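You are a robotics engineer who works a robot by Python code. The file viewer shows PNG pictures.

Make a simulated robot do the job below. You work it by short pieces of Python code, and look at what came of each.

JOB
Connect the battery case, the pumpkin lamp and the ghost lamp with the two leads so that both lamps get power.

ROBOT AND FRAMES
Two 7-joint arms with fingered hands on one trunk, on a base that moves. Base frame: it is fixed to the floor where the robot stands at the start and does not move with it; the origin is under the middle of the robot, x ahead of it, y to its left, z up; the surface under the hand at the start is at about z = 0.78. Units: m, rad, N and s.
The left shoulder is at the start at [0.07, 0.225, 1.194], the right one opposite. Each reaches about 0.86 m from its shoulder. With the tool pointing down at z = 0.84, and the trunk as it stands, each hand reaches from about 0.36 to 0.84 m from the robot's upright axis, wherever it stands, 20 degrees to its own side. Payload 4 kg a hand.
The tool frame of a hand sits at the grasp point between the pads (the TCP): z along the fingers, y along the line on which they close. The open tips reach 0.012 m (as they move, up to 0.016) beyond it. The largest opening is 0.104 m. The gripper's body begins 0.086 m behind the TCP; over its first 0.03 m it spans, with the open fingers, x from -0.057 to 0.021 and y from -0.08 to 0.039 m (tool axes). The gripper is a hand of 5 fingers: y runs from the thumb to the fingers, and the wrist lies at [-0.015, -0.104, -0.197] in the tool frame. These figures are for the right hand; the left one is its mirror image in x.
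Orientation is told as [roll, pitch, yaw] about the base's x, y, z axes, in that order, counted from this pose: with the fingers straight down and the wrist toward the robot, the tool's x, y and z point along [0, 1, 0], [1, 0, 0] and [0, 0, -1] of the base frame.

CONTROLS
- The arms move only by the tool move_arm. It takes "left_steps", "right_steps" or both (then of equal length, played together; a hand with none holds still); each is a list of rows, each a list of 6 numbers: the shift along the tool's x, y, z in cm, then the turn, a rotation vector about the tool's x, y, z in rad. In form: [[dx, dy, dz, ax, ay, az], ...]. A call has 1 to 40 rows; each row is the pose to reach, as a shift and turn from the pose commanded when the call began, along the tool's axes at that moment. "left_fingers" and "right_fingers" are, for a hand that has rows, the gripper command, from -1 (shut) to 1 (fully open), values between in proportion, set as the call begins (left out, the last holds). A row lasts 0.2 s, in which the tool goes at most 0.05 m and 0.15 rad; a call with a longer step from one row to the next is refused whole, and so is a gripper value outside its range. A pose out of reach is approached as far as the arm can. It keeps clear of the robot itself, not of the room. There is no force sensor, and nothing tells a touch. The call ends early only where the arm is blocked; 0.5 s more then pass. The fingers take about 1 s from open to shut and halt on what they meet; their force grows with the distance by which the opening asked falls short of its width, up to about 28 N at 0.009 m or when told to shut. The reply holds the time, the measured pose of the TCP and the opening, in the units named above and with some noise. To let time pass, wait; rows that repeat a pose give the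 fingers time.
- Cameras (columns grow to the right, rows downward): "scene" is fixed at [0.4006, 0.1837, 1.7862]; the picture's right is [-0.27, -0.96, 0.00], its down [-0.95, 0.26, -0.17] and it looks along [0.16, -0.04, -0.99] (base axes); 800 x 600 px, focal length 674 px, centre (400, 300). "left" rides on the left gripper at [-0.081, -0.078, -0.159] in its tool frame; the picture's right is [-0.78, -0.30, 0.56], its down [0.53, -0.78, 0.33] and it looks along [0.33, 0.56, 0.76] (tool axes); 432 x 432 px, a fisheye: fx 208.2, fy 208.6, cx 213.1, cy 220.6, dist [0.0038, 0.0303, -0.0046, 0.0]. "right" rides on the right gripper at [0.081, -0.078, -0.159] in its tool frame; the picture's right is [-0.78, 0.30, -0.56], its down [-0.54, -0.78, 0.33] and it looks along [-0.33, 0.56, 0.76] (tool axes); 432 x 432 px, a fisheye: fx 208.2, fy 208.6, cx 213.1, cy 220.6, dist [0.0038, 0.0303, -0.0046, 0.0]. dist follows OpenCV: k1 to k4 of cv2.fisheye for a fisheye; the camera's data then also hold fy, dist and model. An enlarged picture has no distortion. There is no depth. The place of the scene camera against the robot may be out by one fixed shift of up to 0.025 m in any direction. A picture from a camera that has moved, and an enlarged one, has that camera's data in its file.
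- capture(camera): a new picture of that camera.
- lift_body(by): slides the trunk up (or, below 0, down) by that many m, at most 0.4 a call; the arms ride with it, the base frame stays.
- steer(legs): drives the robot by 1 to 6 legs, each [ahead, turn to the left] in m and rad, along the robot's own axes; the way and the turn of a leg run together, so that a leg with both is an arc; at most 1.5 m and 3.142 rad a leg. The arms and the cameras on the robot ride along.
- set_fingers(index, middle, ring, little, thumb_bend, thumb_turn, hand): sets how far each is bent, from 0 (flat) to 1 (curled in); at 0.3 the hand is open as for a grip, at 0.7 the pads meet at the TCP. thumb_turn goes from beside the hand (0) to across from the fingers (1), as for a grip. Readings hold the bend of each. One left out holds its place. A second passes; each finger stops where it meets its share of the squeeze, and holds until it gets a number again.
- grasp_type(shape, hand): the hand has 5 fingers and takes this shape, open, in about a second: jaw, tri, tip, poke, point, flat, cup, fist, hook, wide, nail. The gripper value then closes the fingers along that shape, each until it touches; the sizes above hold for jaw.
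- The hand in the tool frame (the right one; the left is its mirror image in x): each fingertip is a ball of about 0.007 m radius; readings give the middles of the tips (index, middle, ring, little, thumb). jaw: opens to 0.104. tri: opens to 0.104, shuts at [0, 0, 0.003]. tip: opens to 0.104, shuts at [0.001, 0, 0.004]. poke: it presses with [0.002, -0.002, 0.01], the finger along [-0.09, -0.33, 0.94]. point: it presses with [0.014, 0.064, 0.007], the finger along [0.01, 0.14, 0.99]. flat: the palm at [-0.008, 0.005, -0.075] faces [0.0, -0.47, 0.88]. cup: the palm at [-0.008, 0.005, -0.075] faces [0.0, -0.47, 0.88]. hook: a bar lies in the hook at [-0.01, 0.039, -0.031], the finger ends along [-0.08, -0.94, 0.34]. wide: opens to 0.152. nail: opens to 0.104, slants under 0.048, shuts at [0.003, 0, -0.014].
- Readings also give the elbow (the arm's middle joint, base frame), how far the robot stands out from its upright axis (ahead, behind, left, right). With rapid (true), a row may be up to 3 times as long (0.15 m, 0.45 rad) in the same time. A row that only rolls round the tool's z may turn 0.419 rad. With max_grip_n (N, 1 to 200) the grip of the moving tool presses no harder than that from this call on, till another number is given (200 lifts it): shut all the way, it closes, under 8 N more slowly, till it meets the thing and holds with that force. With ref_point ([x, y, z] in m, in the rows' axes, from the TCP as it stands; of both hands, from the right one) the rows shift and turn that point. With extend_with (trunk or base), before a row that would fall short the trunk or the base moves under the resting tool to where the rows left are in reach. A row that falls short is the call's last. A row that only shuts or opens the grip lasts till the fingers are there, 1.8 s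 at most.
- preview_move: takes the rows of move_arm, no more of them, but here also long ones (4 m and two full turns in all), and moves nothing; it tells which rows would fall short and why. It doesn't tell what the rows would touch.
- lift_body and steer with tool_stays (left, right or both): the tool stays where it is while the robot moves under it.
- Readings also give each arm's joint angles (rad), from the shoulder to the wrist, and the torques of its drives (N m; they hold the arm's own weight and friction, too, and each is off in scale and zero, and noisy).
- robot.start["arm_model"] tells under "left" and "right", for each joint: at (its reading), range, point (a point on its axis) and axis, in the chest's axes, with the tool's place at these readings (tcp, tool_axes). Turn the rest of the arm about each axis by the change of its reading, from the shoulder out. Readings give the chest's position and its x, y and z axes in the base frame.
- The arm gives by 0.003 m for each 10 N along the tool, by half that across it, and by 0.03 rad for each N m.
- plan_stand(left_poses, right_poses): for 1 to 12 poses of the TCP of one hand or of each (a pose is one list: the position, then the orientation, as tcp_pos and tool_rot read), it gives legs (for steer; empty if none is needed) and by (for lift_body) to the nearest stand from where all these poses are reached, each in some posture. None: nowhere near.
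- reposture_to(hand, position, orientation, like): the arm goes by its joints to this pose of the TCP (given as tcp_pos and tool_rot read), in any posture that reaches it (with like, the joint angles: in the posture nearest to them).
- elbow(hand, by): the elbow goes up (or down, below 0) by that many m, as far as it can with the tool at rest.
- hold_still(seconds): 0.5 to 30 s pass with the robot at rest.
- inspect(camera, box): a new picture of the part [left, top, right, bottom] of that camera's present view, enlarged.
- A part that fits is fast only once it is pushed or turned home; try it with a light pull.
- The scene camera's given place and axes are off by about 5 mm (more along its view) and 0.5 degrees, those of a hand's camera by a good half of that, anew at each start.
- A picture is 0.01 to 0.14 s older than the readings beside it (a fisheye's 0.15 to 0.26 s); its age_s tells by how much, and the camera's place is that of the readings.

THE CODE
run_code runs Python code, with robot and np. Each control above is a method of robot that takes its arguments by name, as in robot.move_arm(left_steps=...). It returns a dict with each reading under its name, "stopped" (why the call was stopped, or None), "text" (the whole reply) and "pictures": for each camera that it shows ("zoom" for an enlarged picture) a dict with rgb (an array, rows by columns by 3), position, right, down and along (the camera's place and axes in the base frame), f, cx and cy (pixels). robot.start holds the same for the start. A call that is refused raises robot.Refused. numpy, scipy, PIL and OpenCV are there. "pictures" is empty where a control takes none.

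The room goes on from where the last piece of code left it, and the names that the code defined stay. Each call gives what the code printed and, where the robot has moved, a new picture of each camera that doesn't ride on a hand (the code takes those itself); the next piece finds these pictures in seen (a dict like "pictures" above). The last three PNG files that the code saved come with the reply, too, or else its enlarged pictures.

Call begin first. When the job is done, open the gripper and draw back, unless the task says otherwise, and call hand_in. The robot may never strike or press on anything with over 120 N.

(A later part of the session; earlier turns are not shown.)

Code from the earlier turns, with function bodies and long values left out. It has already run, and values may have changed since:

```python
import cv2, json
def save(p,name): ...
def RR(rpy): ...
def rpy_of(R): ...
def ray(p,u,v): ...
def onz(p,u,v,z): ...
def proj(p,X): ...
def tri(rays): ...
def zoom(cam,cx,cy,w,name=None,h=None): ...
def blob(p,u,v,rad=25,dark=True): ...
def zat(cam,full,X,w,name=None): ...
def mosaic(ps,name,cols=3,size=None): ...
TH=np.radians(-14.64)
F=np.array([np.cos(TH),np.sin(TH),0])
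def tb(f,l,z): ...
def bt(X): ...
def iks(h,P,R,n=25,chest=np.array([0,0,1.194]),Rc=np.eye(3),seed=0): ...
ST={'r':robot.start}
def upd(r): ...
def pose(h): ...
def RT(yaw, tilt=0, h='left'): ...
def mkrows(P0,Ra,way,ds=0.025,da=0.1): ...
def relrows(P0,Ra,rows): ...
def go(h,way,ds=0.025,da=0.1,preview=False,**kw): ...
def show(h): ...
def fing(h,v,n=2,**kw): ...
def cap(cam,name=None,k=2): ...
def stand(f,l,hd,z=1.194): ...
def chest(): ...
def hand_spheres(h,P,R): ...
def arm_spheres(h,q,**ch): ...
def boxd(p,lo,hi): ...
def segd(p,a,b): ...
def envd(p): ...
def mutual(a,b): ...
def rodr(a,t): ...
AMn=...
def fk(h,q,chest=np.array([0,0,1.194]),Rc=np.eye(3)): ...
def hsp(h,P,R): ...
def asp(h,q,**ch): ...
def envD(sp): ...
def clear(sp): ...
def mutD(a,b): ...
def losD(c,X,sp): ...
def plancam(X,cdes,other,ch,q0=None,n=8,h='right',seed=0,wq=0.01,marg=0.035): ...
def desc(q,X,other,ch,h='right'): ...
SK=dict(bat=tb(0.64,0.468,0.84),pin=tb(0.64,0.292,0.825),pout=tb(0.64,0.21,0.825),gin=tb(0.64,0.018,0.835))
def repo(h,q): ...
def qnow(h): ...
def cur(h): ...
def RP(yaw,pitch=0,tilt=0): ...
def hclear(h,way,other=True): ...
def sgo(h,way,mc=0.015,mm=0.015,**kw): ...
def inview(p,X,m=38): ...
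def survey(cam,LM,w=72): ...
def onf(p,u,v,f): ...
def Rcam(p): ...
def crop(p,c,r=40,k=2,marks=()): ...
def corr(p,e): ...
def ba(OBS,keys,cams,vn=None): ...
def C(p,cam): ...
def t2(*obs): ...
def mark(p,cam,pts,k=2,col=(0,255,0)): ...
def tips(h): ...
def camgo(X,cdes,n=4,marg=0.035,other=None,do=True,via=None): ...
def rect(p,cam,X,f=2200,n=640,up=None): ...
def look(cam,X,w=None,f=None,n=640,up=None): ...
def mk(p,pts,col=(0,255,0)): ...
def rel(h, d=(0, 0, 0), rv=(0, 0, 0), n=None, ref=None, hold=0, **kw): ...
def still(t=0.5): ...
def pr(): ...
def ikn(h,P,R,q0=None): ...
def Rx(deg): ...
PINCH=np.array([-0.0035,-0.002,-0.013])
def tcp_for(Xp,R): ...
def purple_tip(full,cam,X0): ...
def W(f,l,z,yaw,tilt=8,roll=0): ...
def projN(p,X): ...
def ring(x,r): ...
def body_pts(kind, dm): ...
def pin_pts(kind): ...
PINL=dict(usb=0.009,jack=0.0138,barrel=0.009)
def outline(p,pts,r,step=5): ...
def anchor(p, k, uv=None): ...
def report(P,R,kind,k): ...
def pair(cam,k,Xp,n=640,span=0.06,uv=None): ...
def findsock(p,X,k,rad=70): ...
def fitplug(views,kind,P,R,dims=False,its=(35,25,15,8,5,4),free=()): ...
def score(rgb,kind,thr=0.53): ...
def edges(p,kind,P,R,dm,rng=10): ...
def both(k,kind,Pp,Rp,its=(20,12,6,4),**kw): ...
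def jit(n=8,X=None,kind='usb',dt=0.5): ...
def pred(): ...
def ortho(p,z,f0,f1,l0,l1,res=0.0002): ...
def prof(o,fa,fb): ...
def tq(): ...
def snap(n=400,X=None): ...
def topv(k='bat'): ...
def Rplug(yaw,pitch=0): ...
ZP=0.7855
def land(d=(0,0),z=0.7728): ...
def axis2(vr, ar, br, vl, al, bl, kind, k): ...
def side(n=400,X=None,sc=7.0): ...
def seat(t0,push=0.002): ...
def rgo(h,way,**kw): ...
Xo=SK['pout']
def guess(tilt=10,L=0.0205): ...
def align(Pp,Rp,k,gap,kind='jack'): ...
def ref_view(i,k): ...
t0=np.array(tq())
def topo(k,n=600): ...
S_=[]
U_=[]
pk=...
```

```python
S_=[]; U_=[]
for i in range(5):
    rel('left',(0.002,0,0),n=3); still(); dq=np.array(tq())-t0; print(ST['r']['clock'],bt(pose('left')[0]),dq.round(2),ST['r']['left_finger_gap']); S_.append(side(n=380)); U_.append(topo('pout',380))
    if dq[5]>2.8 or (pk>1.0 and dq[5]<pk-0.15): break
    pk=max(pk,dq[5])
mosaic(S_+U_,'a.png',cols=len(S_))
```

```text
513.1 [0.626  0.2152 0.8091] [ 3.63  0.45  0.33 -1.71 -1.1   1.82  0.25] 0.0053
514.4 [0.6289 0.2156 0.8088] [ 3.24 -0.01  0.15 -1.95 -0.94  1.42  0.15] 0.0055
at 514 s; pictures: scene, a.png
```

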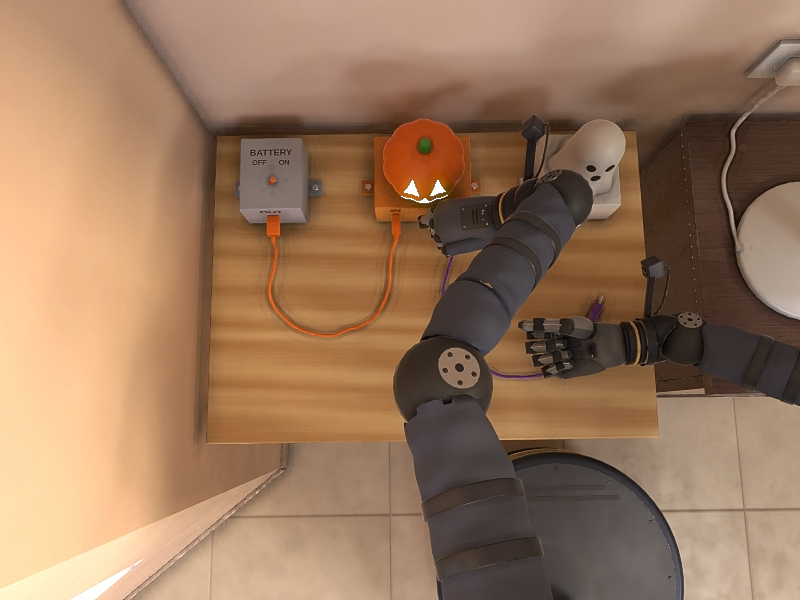

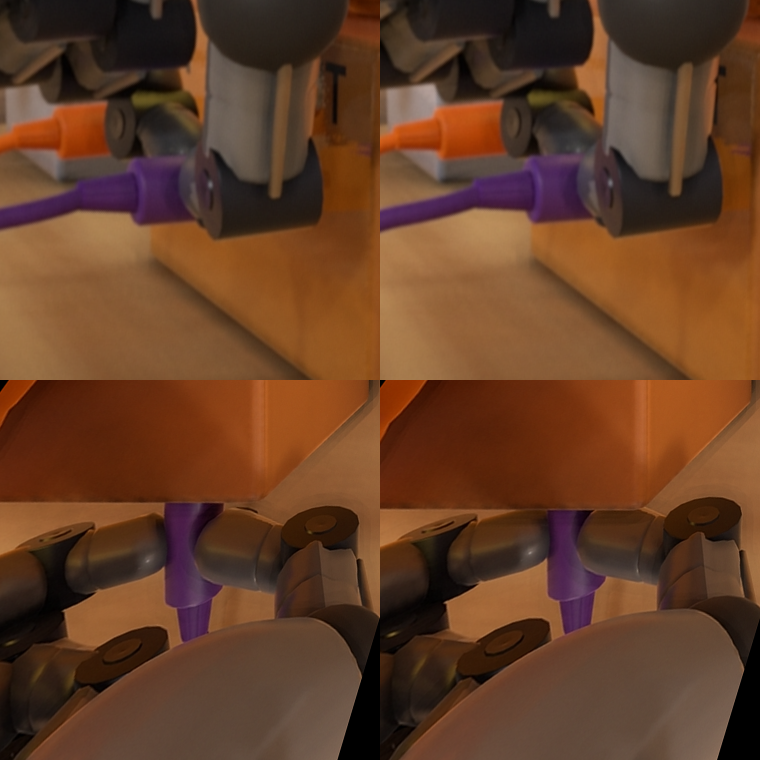

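```python
def rearx(p):
    m=(score(cv2.GaussianBlur(p['rgb'],(0,0),1.5),'jack')>0.3).astype(np.uint8); h=m.sum(0); n=p['rgb'].shape[1]; thr=0.0095*n/0.07
    return int(np.argmax(h>thr))
S_=[]
for i in range(3):
    rel('left',(0.0015,0,0),n=2); still(); dq=np.array(tq())-t0; p=side(n=700); print(bt(pose('left')[0]),dq.round(2),rearx(p))
    if dq[5]>2.3: break
S_=seat(t0,push=0.0003)
print([rearx(p) for p in S_])
fing('left',-0.5,n=5); still(); S_.append(side(n=480))
rel('left',(-0.012,0,0.008),n=3); rel('left',(-0.02,0,0.04),n=4); still(); S_.append(side(n=480))
mosaic(S_,'a.png',cols=4)
```

```text
[0.6299 0.2153 0.809 ] [ 3.22  0.19  0.31 -1.54 -0.93  2.04  0.22] 272
[0.6301 0.2152 0.8089] [ 3.67  0.3   0.48 -1.83 -1.09  2.42  0.25] 273
[ 3.89 -0.09  0.11 -1.77 -1.12  2.6   0.21]
[ 1.17  0.15 -0.37 -1.15 -0.33  0.33  0.06]
[ 1.44  0.37 -0.23 -1.02 -0.5   0.84  0.11]
[-1.08  0.57 -0.8  -0.51  0.23 -0.2  -0.07]
[-1.44  1.32 -1.21 -0.35  0.13 -0.71 -0.09]
[ 0.    1.25 -1.01 -1.51 -0.18 -0.25 -0.06]
left tcp(table) [0.6302 0.215  0.8094] rpy [-2.9 -5.8 93. ] gap 0.0053 q [1.314, 0.281, -1.908, 0.932, 1.049, -1.618, 2.443] elb [0.382 0.251 1.134]
[187, 188]
at 529 s; pictures: scene, a.png
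```

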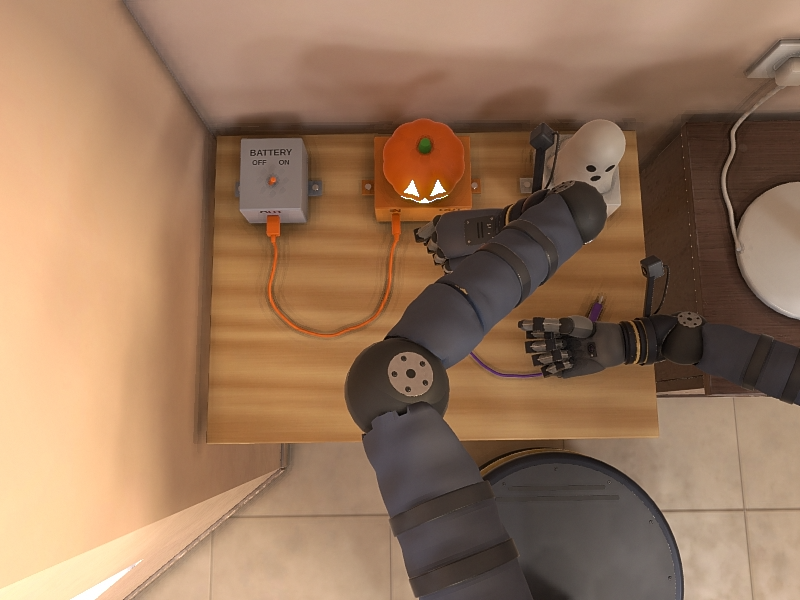

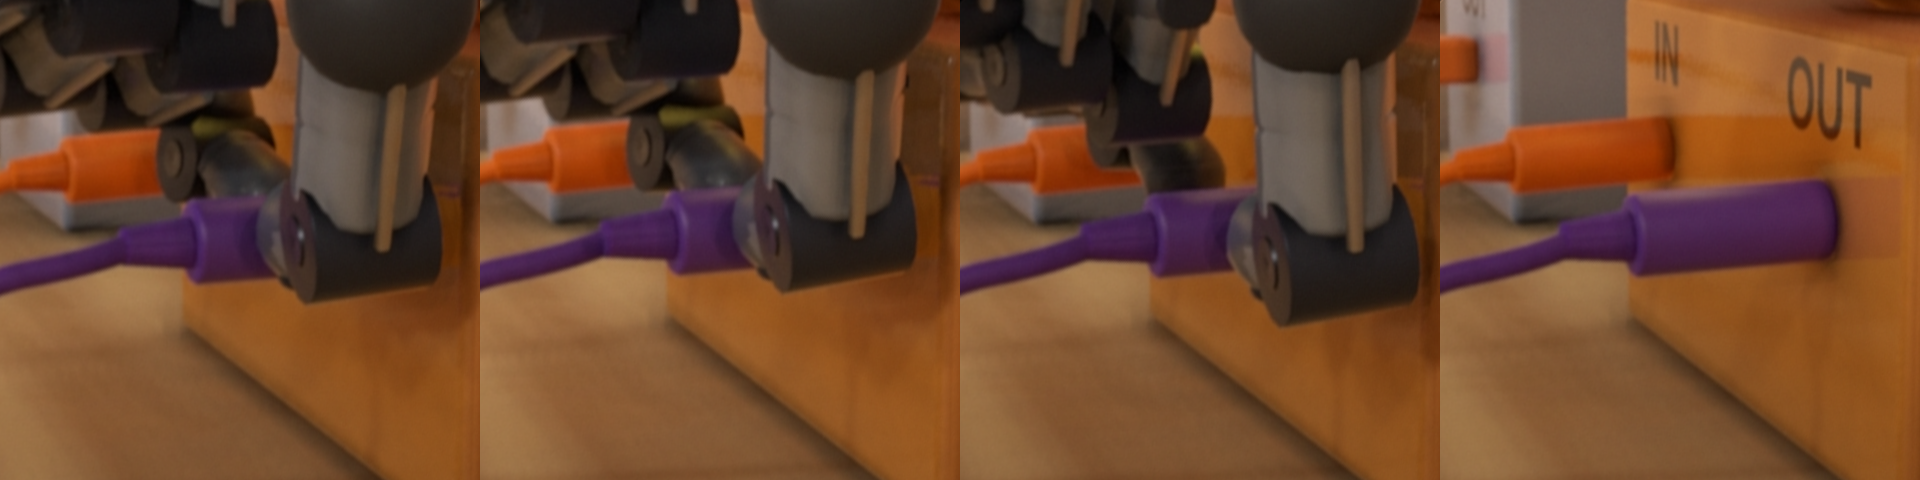

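```python
P0,R0_=pose('right'); Rr=RR(np.radians([-165,50,72])+[0,0,TH])
way=[(P0+tb(-0.08,-0.02,0.025),R0_),(tb(0.32,-0.03,0.93),R0_),(tb(0.33,-0.12,0.91),Rr)]
print(hclear('right',way),go('right',way,preview=True)['text'][:150])
for w in way: sgo('right',[w],mc=0.02); show('right'); print(clear(cur('right')))
sgo('left',[(tb(0.56,0.20,0.93),RT(60,8))]); still(1); show('left')
X0=onz(C(cap('scene'),'scene'),597,310,ZP); print(bt(X0))
s=look('scene',X0); g=look('left',X0); mosaic([s,g],'a.png',cols=2)
```

```text
((0.032, 'cab', 2), np.float64(0.108)) every row is in reach
right fingertips at the last pose, as now bent (base frame): [[0.253, -0.232, 0.876], [0.242, -0.223, 0.88], [0.227, -0.215, 0.8
right tcp(table) [0.3727 0.1043 0.9185] rpy [173.9  54.7  88.6] gap 0.096 q [0.75, 0.433, -1.6, 1.604, -0.098, 0.419, -2.377] elb [ 0.287 -0.396  0.996]
(0.042, 'cab', 2)
right tcp(table) [ 0.3206 -0.0318  0.9291] rpy [173.9  54.7  88.7] gap 0.096 q [0.684, 0.853, -1.611, 1.895, -0.08, 0.543, -2.482] elb [ 0.222 -0.511  1.039]
(0.054, 'guard', 0)
right tcp(table) [ 0.3294 -0.1186  0.9097] rpy [-165.2   49.8   71.9] gap 0.096 q [-0.246, 0.892, -0.827, 2.021, 0.147, 0.442, -2.772] elb [ 0.035 -0.522  1.007]
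(0.054, 'cab', 0)
left tcp(table) [0.5592 0.2017 0.9285] rpy [-8.3  0.1 60.1] gap 0.0255 q [1.583, 0.761, -1.913, 1.878, 0.881, -1.557, 2.33] elb [0.328 0.389 1.22 ]
[ 0.5069 -0.005   0.7855]
at 536 s; pictures: scene, a.png
```

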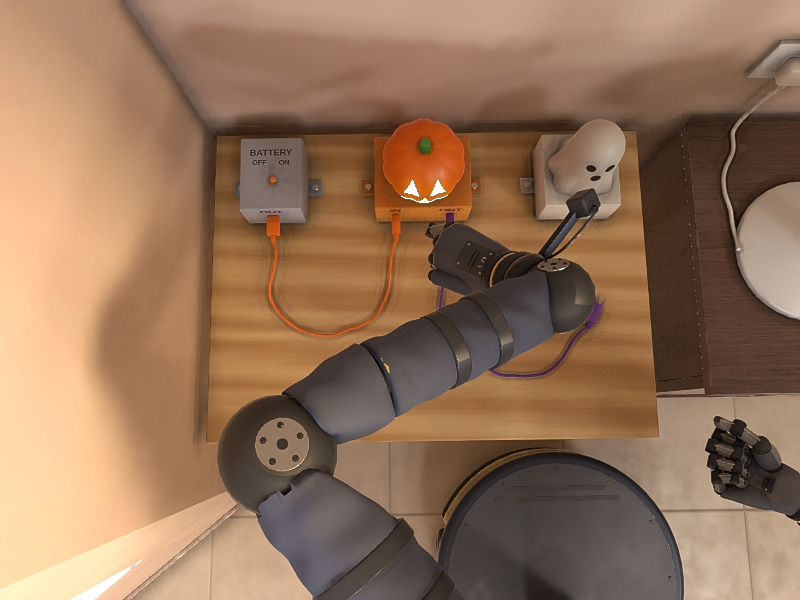

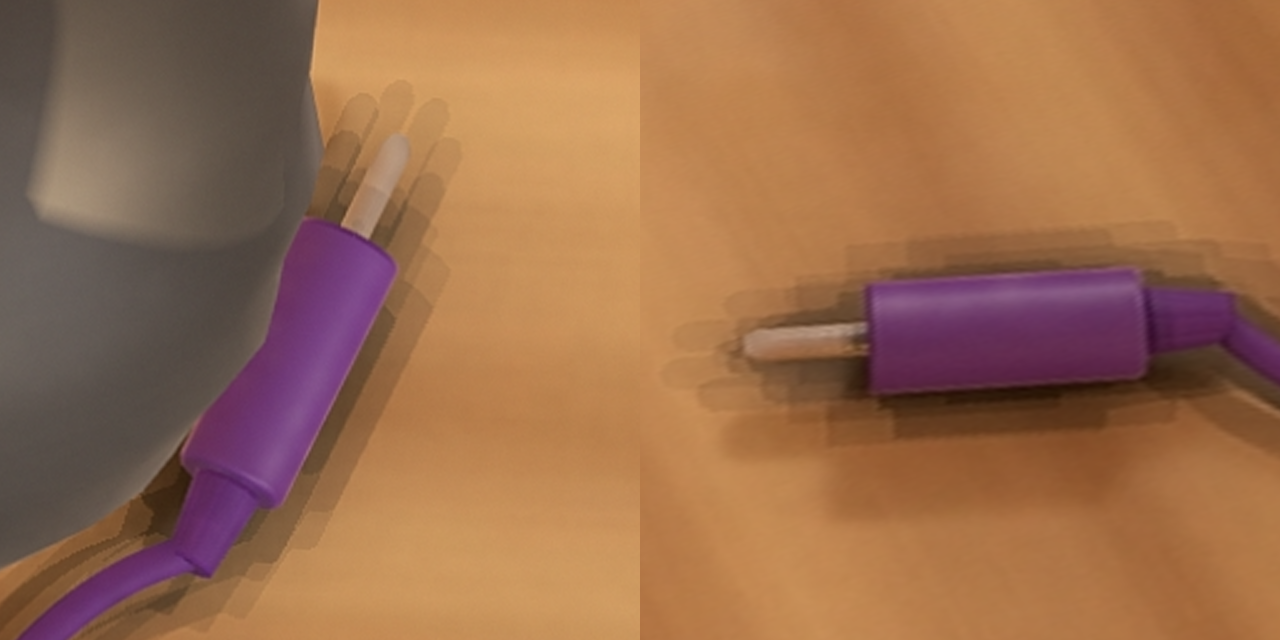

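```python
import inspect as _i
print(PINCH,PINL,ZP,SK)
cap('scene','a.png',k=2)
cap('left','b.png',k=2)
show('left');show('right')
```

```text
[-0.0035 -0.002  -0.013 ] {'usb': 0.009, 'jack': 0.0138, 'barrel': 0.009} 0.7855 {'bat': array([0.7473, 0.2911, 0.8197]), 'pin': array([0.7015, 0.1179, 0.8194]), 'pout': array([0.6811, 0.0409, 0.8192]), 'gin': array([ 0.6327, -0.1419,  0.8194])}
left tcp(table) [0.5592 0.2017 0.9285] rpy [-8.3  0.1 60.1] gap 0.0255 q [1.583, 0.761, -1.913, 1.878, 0.881, -1.557, 2.33] elb [0.328 0.389 1.22 ]
right tcp(table) [ 0.3293 -0.1184  0.9093] rpy [-165.1   49.8   72.2] gap 0.096 q [-0.251, 0.881, -0.82, 2.005, 0.124, 0.45, -2.754] elb [ 0.035 -0.521  1.003]
at 536 s; pictures: a.png, b.png
```

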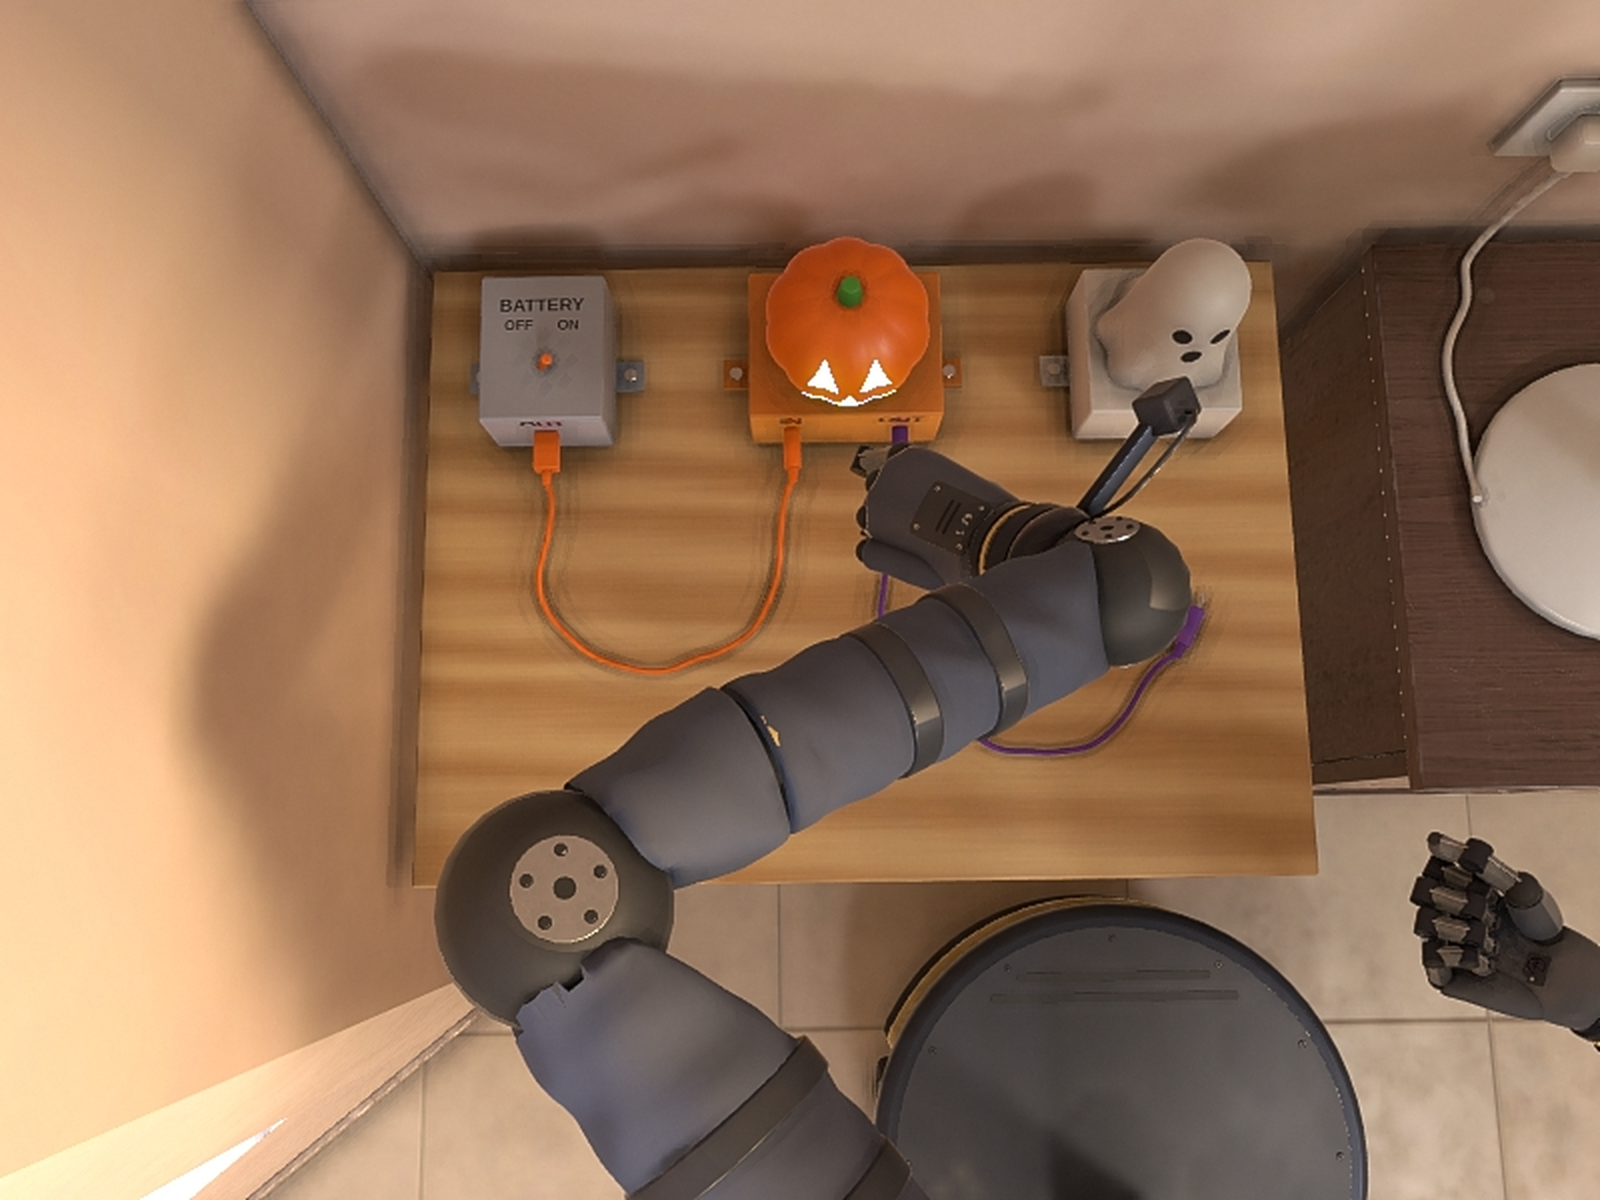

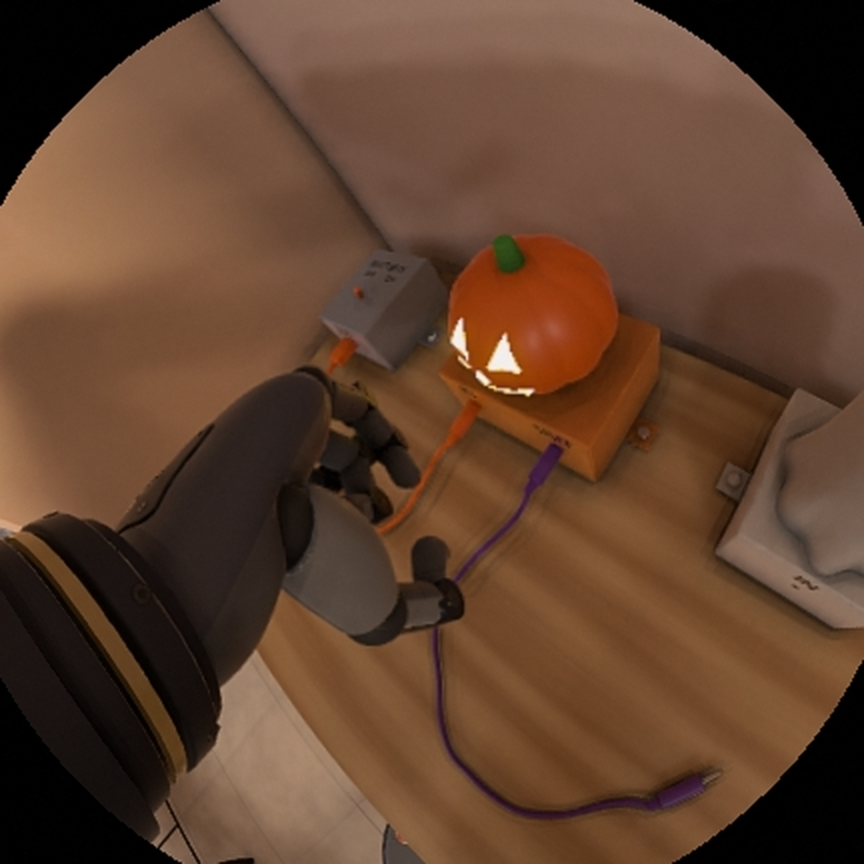

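```python
a1=onz(s,349,243,ZP); a2=onz(s,229,482,ZP); print(bt(a1),bt(a2), np.degrees(np.arctan2(*bt(a1-a2)[[1,0]])), np.linalg.norm(a1-a2))
b1=onz(g,229,339,ZP); b2=onz(g,505,323,ZP); print(bt(b1),bt(b2), np.degrees(np.arctan2(*bt(b1-b2)[[1,0]])), np.linalg.norm(b1-b2))
Xm=(a1+a2)/2
s=look('scene',Xm); g=look('left',Xm)
mosaic([mk(s,[a1,a2]),mk(g,[b1,b2])],'a.png',cols=2)
Pf=(a1+b1)/2; hd=-26.5
ax=Rplug(hd)[:,0]; Xg=Pf-0.0195*ax; Rg=RT(90+hd,8); Pg=tcp_for(Xg,Rg); Pg[2]=0.7728
way=[(Pg+[0,0,0.14],Rg),(Pg+[0,0,0.06],Rg),(Pg+[0,0,0.022],Rg)]
print(bt(Pg),hclear('left',way))
print(go('left',way,preview=True)['text'][:800])
```

```text
[ 0.5154 -0.0083  0.7855] [0.4888 0.0052 0.7855] -26.902076973324647 0.029829428588372585
[ 0.5165 -0.0081  0.7855] [0.4897 0.0055 0.7855] -26.974651276253205 0.03005910133259405
[0.4979 0.003  0.7728] ((0.016, 'table', 6), np.float64(0.071))
every row is in reach
left fingertips at the last pose, as now bent (base frame): [[0.497, -0.109, 0.81], [0.47, -0.117, 0.843], [0.455, -0.108, 0.847], [0.446, -0.101, 0.853], [0.47, -0.139, 0.811]]
at 536 s; pictures: scene, a.png
```

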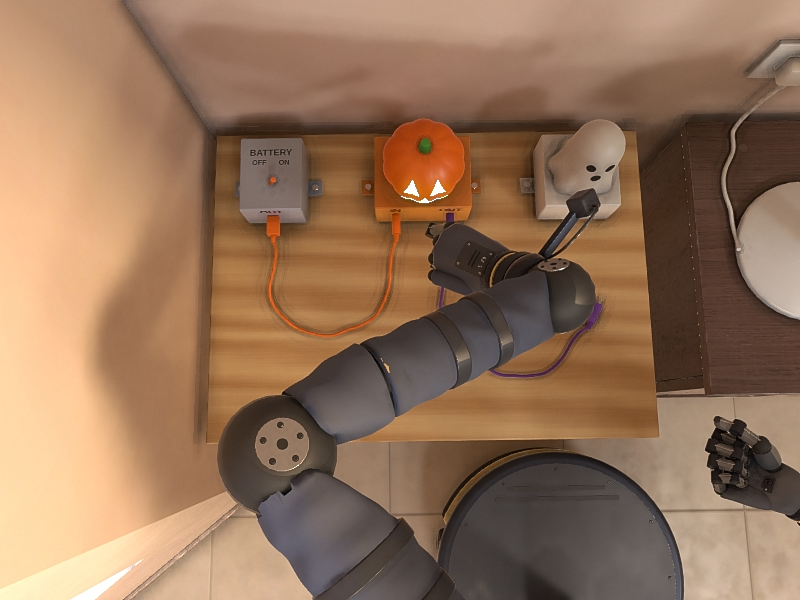

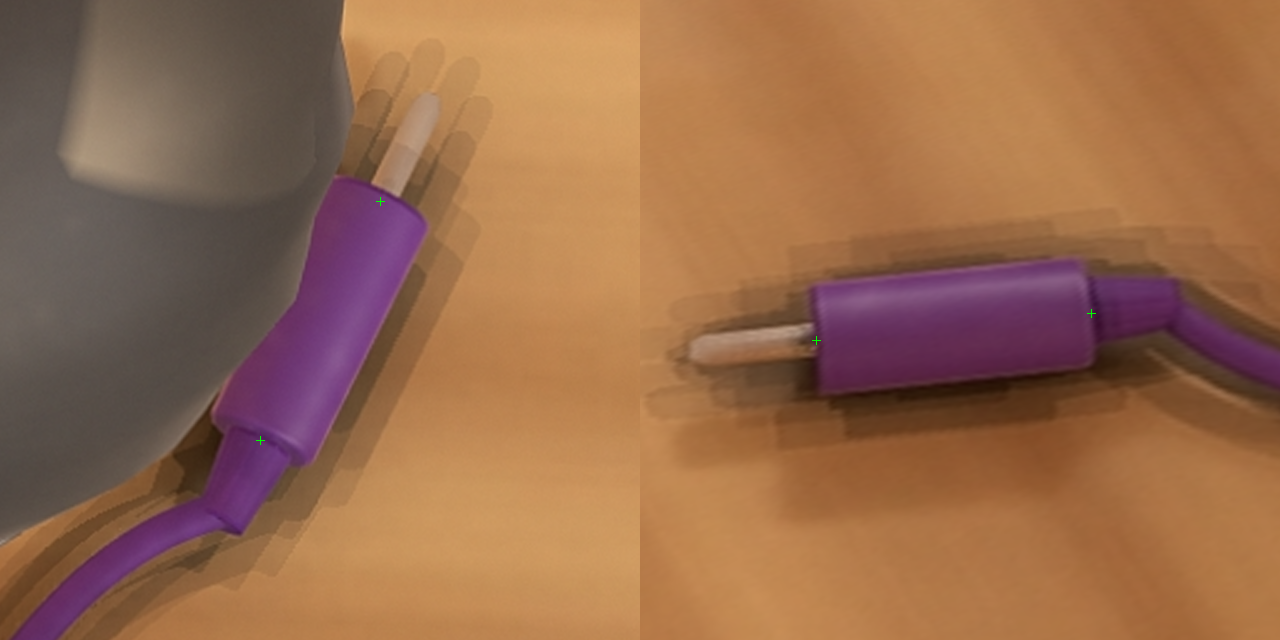

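```python
r=sgo('left',way,mc=-0.01,left_fingers=-0.52); still(); show('left'); pr()
g=look('left',Xg,w=110,f=1500)
a=[Pf,Pf-0.03*ax,Xg]
mosaic([mk(g,a),cv2.resize(cap('left')['rgb'],(640,640)),mk(look('right',Xg),a)],'a.png',cols=3)
```

```text
left tcp(table) [0.501  0.0022 0.796 ] rpy [-7.7  0.  63.4] gap 0.0255 q [1.292, 0.15, -1.972, 1.571, 0.876, -1.679, 2.758] elb [0.391 0.206 1.124]
539.8 0.0255 [-0.0026, 0.0205, -0.0133] [-0.0016, -0.0208, -0.0157] [0.71, 0.93, 0.95, 0.96, 0.5, 1.0]
at 540 s; pictures: scene, a.png
```

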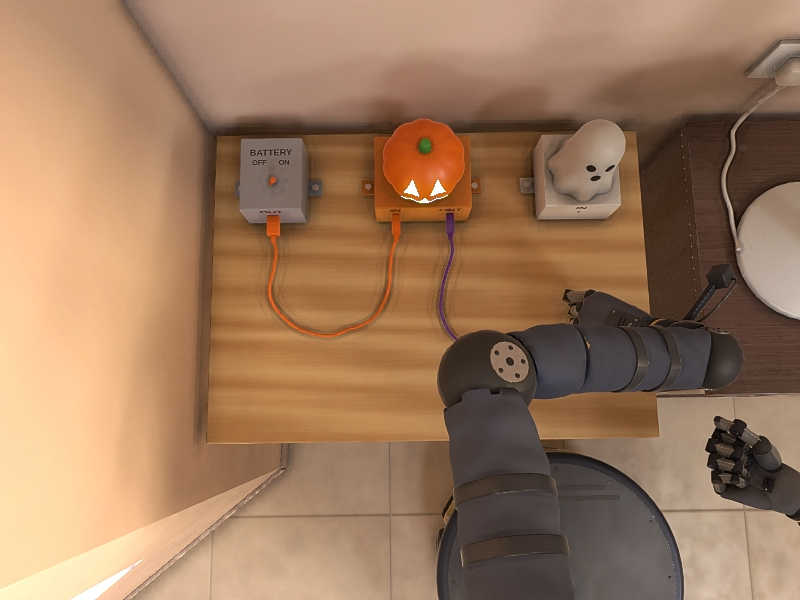

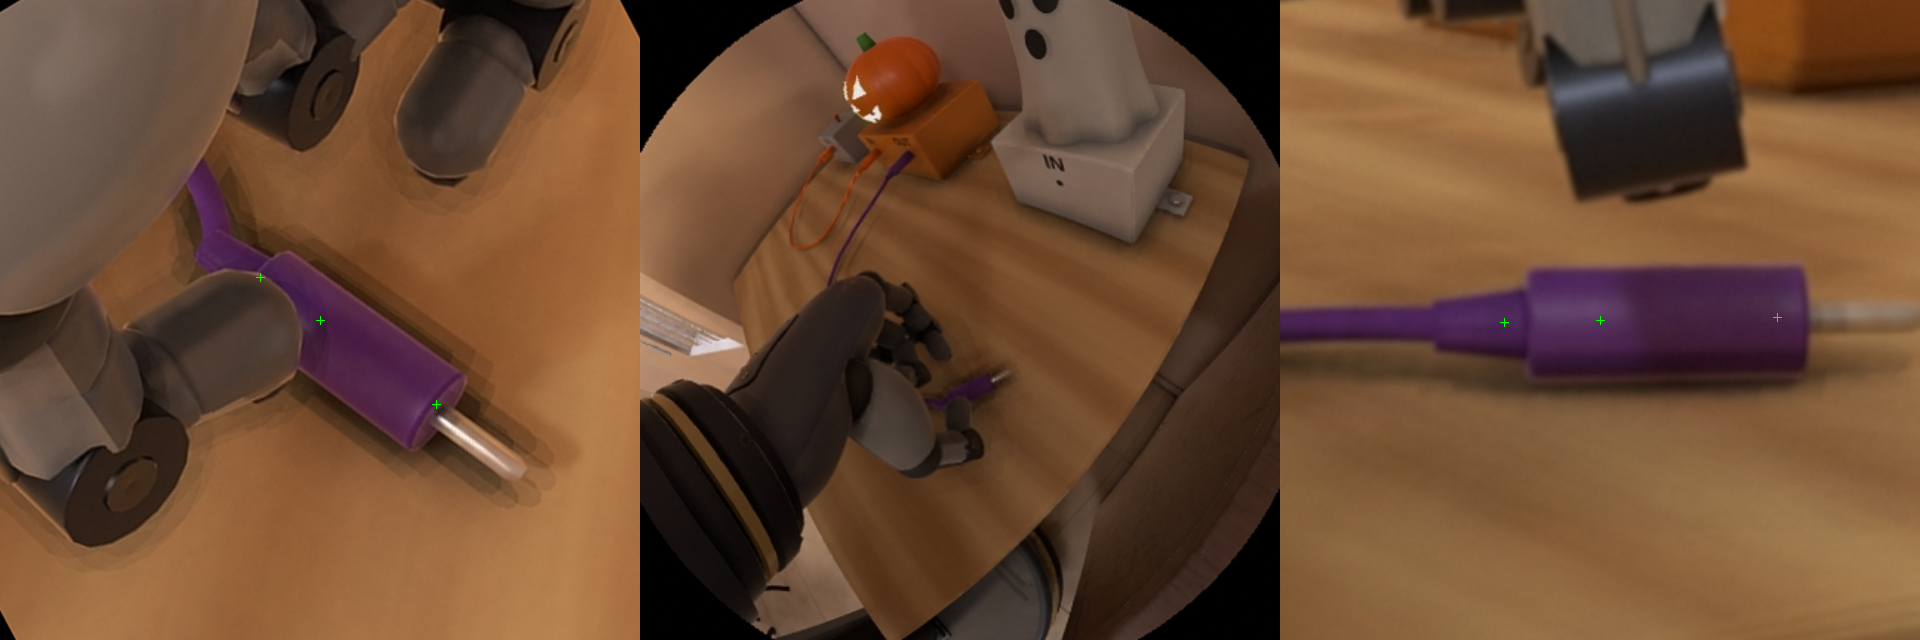

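```python
Pf2=onz(g,438,413,ZP); print(bt(Pf2),bt(Pf2-Pf))
Xg=Pf2-0.0195*ax; Pg=tcp_for(Xg,pose('left')[1]); d=bt(Pg-pose('left')[0]); print(d)
land((d[0],d[1])); show('left'); print(bt(Pg))
g=look('left',Xg,w=110,f=1500)
P,R=pose('left')
mosaic([mk(g,[Pf2,Xg]),mk(look('right',Xg),[Pf2,Xg])],'a.png',cols=2)
```

```text
[ 0.5165 -0.0094  0.7855] [ 0.0005 -0.0013  0.    ]
[-0.0026 -0.0004 -0.0239]
z 0.777 0.7732 dq [-0.26 -0.05 -0.43  0.1   0.01  0.07 -0.04]
left tcp(table) [0.4974 0.0029 0.7732] rpy [-7.7  0.  63.5] gap 0.0255 q [1.23, 0.143, -1.97, 1.524, 0.822, -1.662, 2.751] elb [0.382 0.206 1.104]
[0.4984 0.0018 0.7721]
at 543 s; pictures: scene, a.png
```

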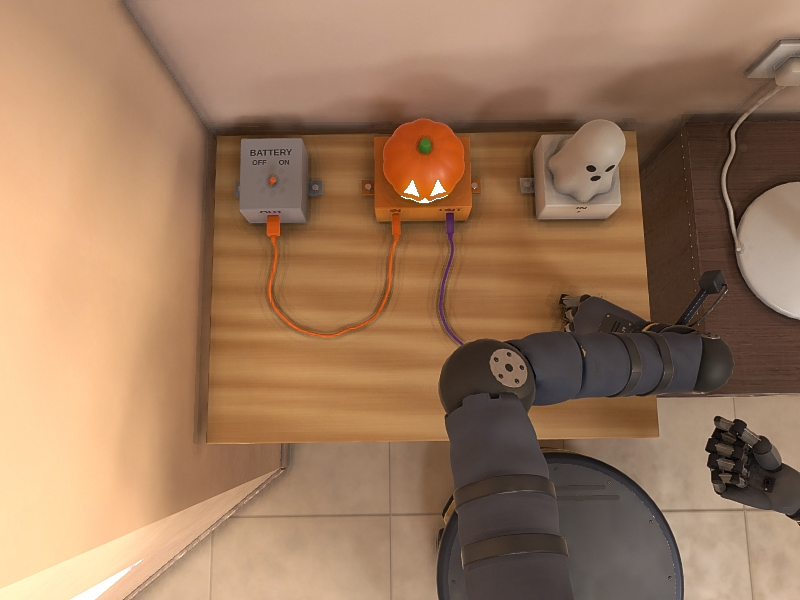

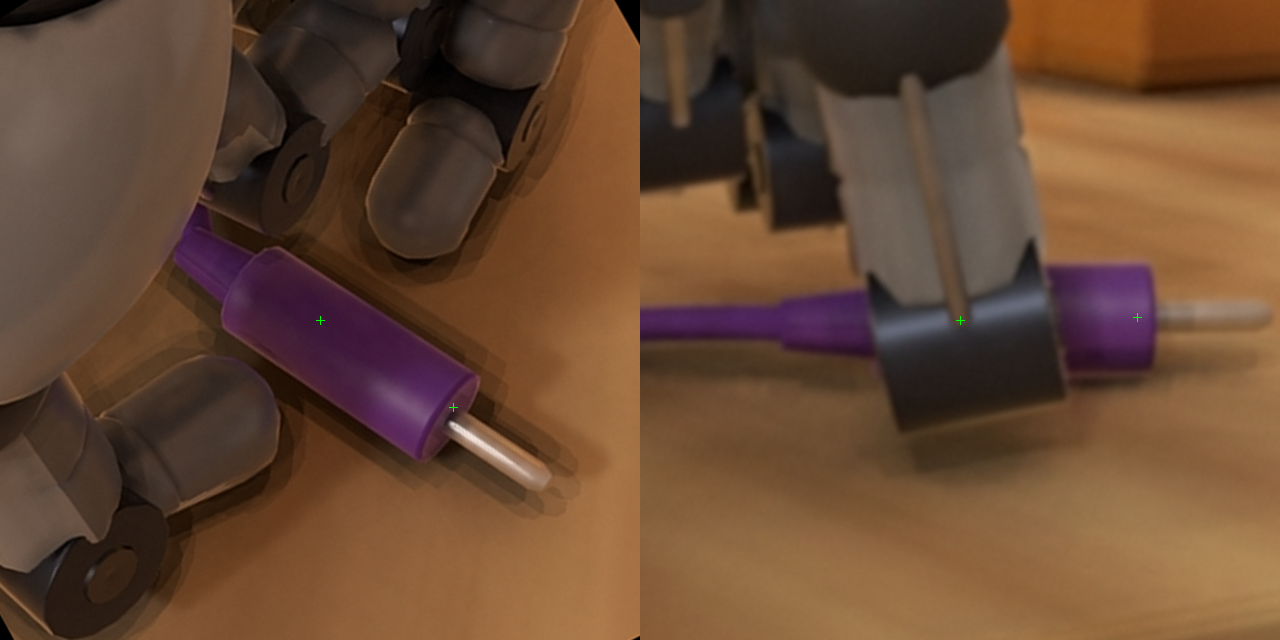

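```python
rel('left',(0.0004,-0.0008,-0.0003),n=2); still()
fing('left',-1,n=1,max_grip_n=5); still(1); pr()
g1=look('left',Xg,w=110,f=1500)
rel('left',(0,0,0.016),n=2); still(); pr(); show('left')
P,R=pose('left'); Xc=P+R@PINCH
mosaic([g1,look('left',Xc,w=110,f=1500),look('right',Xc)],'a.png',cols=3)
```

```text
545.5 0.0069 [-0.0034, 0.0093, -0.013] [-0.0035, -0.0134, -0.0151] [0.75, 0.97, 0.99, 1.0, 0.5, 1.0]
546.9 0.0066 [-0.0026, 0.0089, -0.0129] [-0.0035, -0.0134, -0.0151] [0.75, 0.99, 1.0, 1.0, 0.5, 1.0]
left tcp(table) [0.496  0.001  0.7881] rpy [-7.7  0.  63.5] gap 0.0066 q [1.251, 0.155, -1.95, 1.56, 0.836, -1.693, 2.747] elb [0.383 0.205 1.113]
at 547 s; pictures: scene, a.png
```

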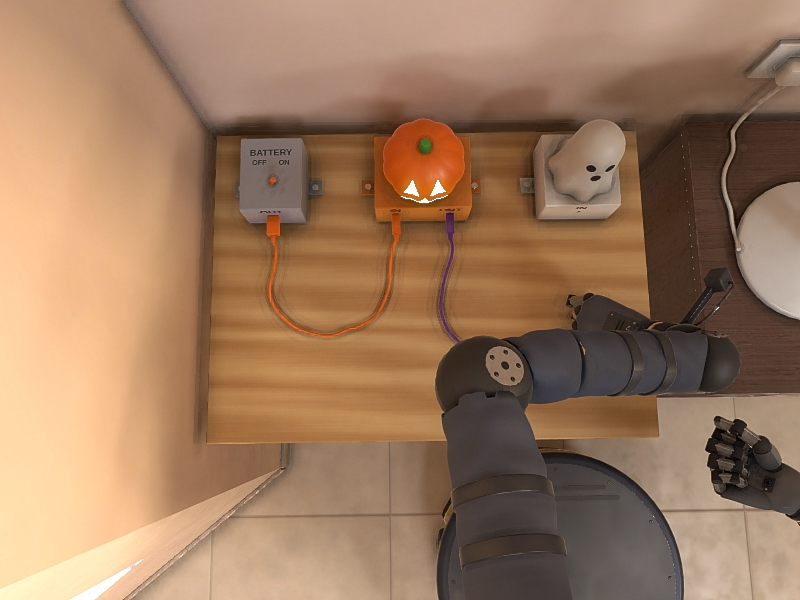

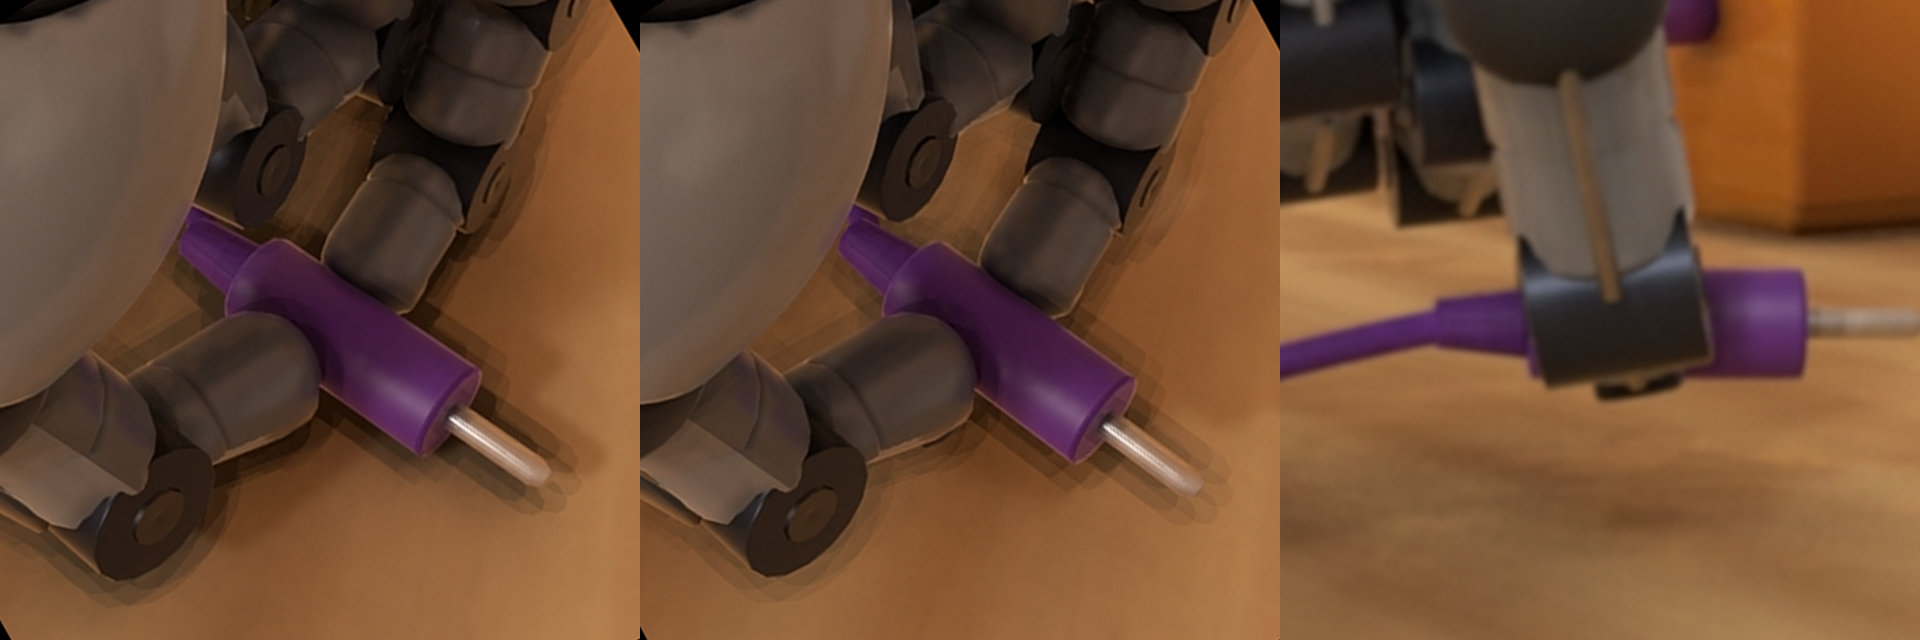

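```python
fing('left',-1,n=2,max_grip_n=13); still(); pr()
way=[W(0.505,0.005,0.82,63.5,8,0),W(0.54,0.0226,0.82,90,8,6)]
print(hclear('left',way)); print(go('left',way,preview=True)['text'][:900])
way2=way+[W(0.63,0.0226,0.82,90,8,6)]
print(hclear('left',way2)); print(go('left',way2,preview=True)['text'][:900])
print(AMn['left']['rg'])
P,R=pose('left'); Xc=P+R@PINCH
mosaic([look('left',Xc,w=110,f=1500),look('right',Xc)],'a.png',cols=2)
```

```text
548.2 0.0056 [-0.0048, 0.0081, -0.0139] [-0.0019, -0.0133, -0.0144] [0.75, 1.0, 1.0, 1.0, 0.5, 1.0]
((0.025, 'table', 7), np.float64(0.083))
every row is in reach
left fingertips at the last pose, as now bent (base frame): [[0.533, -0.105, 0.823], [0.511, -0.115, 0.863], [0.494, -0.112, 0.868], [0.481, -0.111, 0.872], [0.525, -0.125, 0.821]]
((-0.009, 'gbox', 5), np.float64(0.083))
every row is in reach
left fingertips at the last pose, as now bent (base frame): [[0.621, -0.128, 0.823], [0.598, -0.138, 0.863], [0.581, -0.135, 0.868], [0.568, -0.134, 0.872], [0.612, -0.147, 0.821]]
[[-1.1519  2.9671]
 [-0.4014  2.5656]
 [-2.5656  2.5656]
 [ 0.0349  2.5133]
 [-2.8623  2.8623]
 [-2.0071  2.0071]
 [-3.002   3.002 ]]
at 548 s; pictures: scene, a.png
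```

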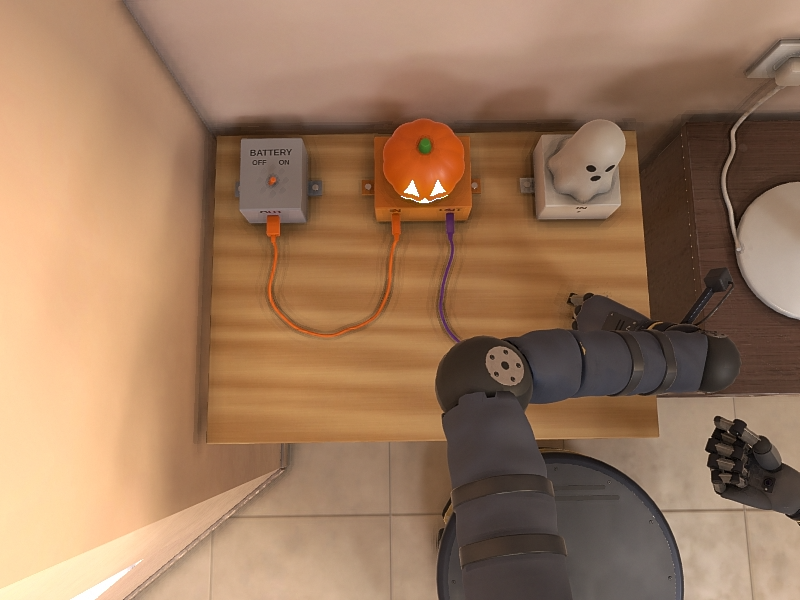

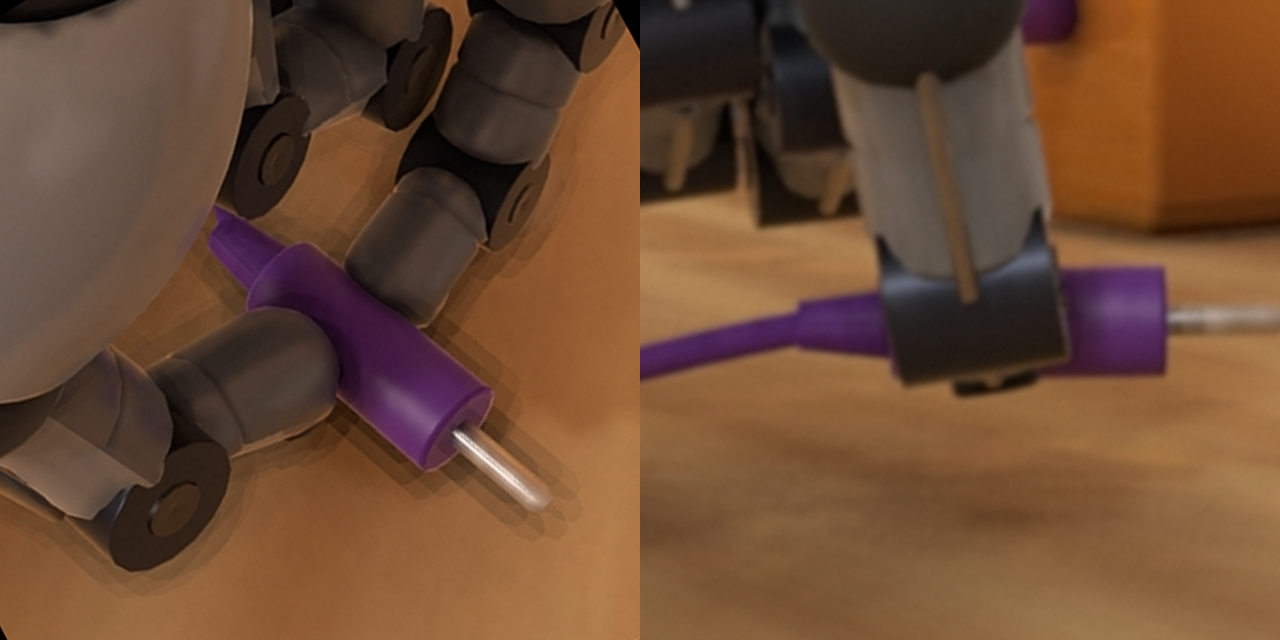

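```python
r=sgo('left',way,ds=0.012,da=0.05); still(); show('left'); pr()
print(clear(cur('left')),mutD(cur('right'),cur('left')).min())
P,R=pose('left'); Xc=P+R@PINCH
mosaic([look('left',Xc,w=110,f=1500),cv2.resize(cap('left')['rgb'],(640,640)),cv2.resize(cap('right')['rgb'],(640,640))],'a.png',cols=3)
```

```text
left tcp(table) [0.5388 0.0277 0.8073] rpy [-7.9 -6.  89.8] gap 0.0056 q [1.225, 0.035, -1.833, 1.182, 0.984, -1.876, 2.855] elb [0.385 0.17  1.104]
551.5 0.0056 [-0.0048, 0.0081, -0.0139] [-0.0039, -0.0134, -0.0154] [0.75, 1.0, 1.0, 1.0, 0.5, 1.0]
(0.026, 'table', 7) 0.12919140574589624
at 552 s; pictures: scene, a.png
```

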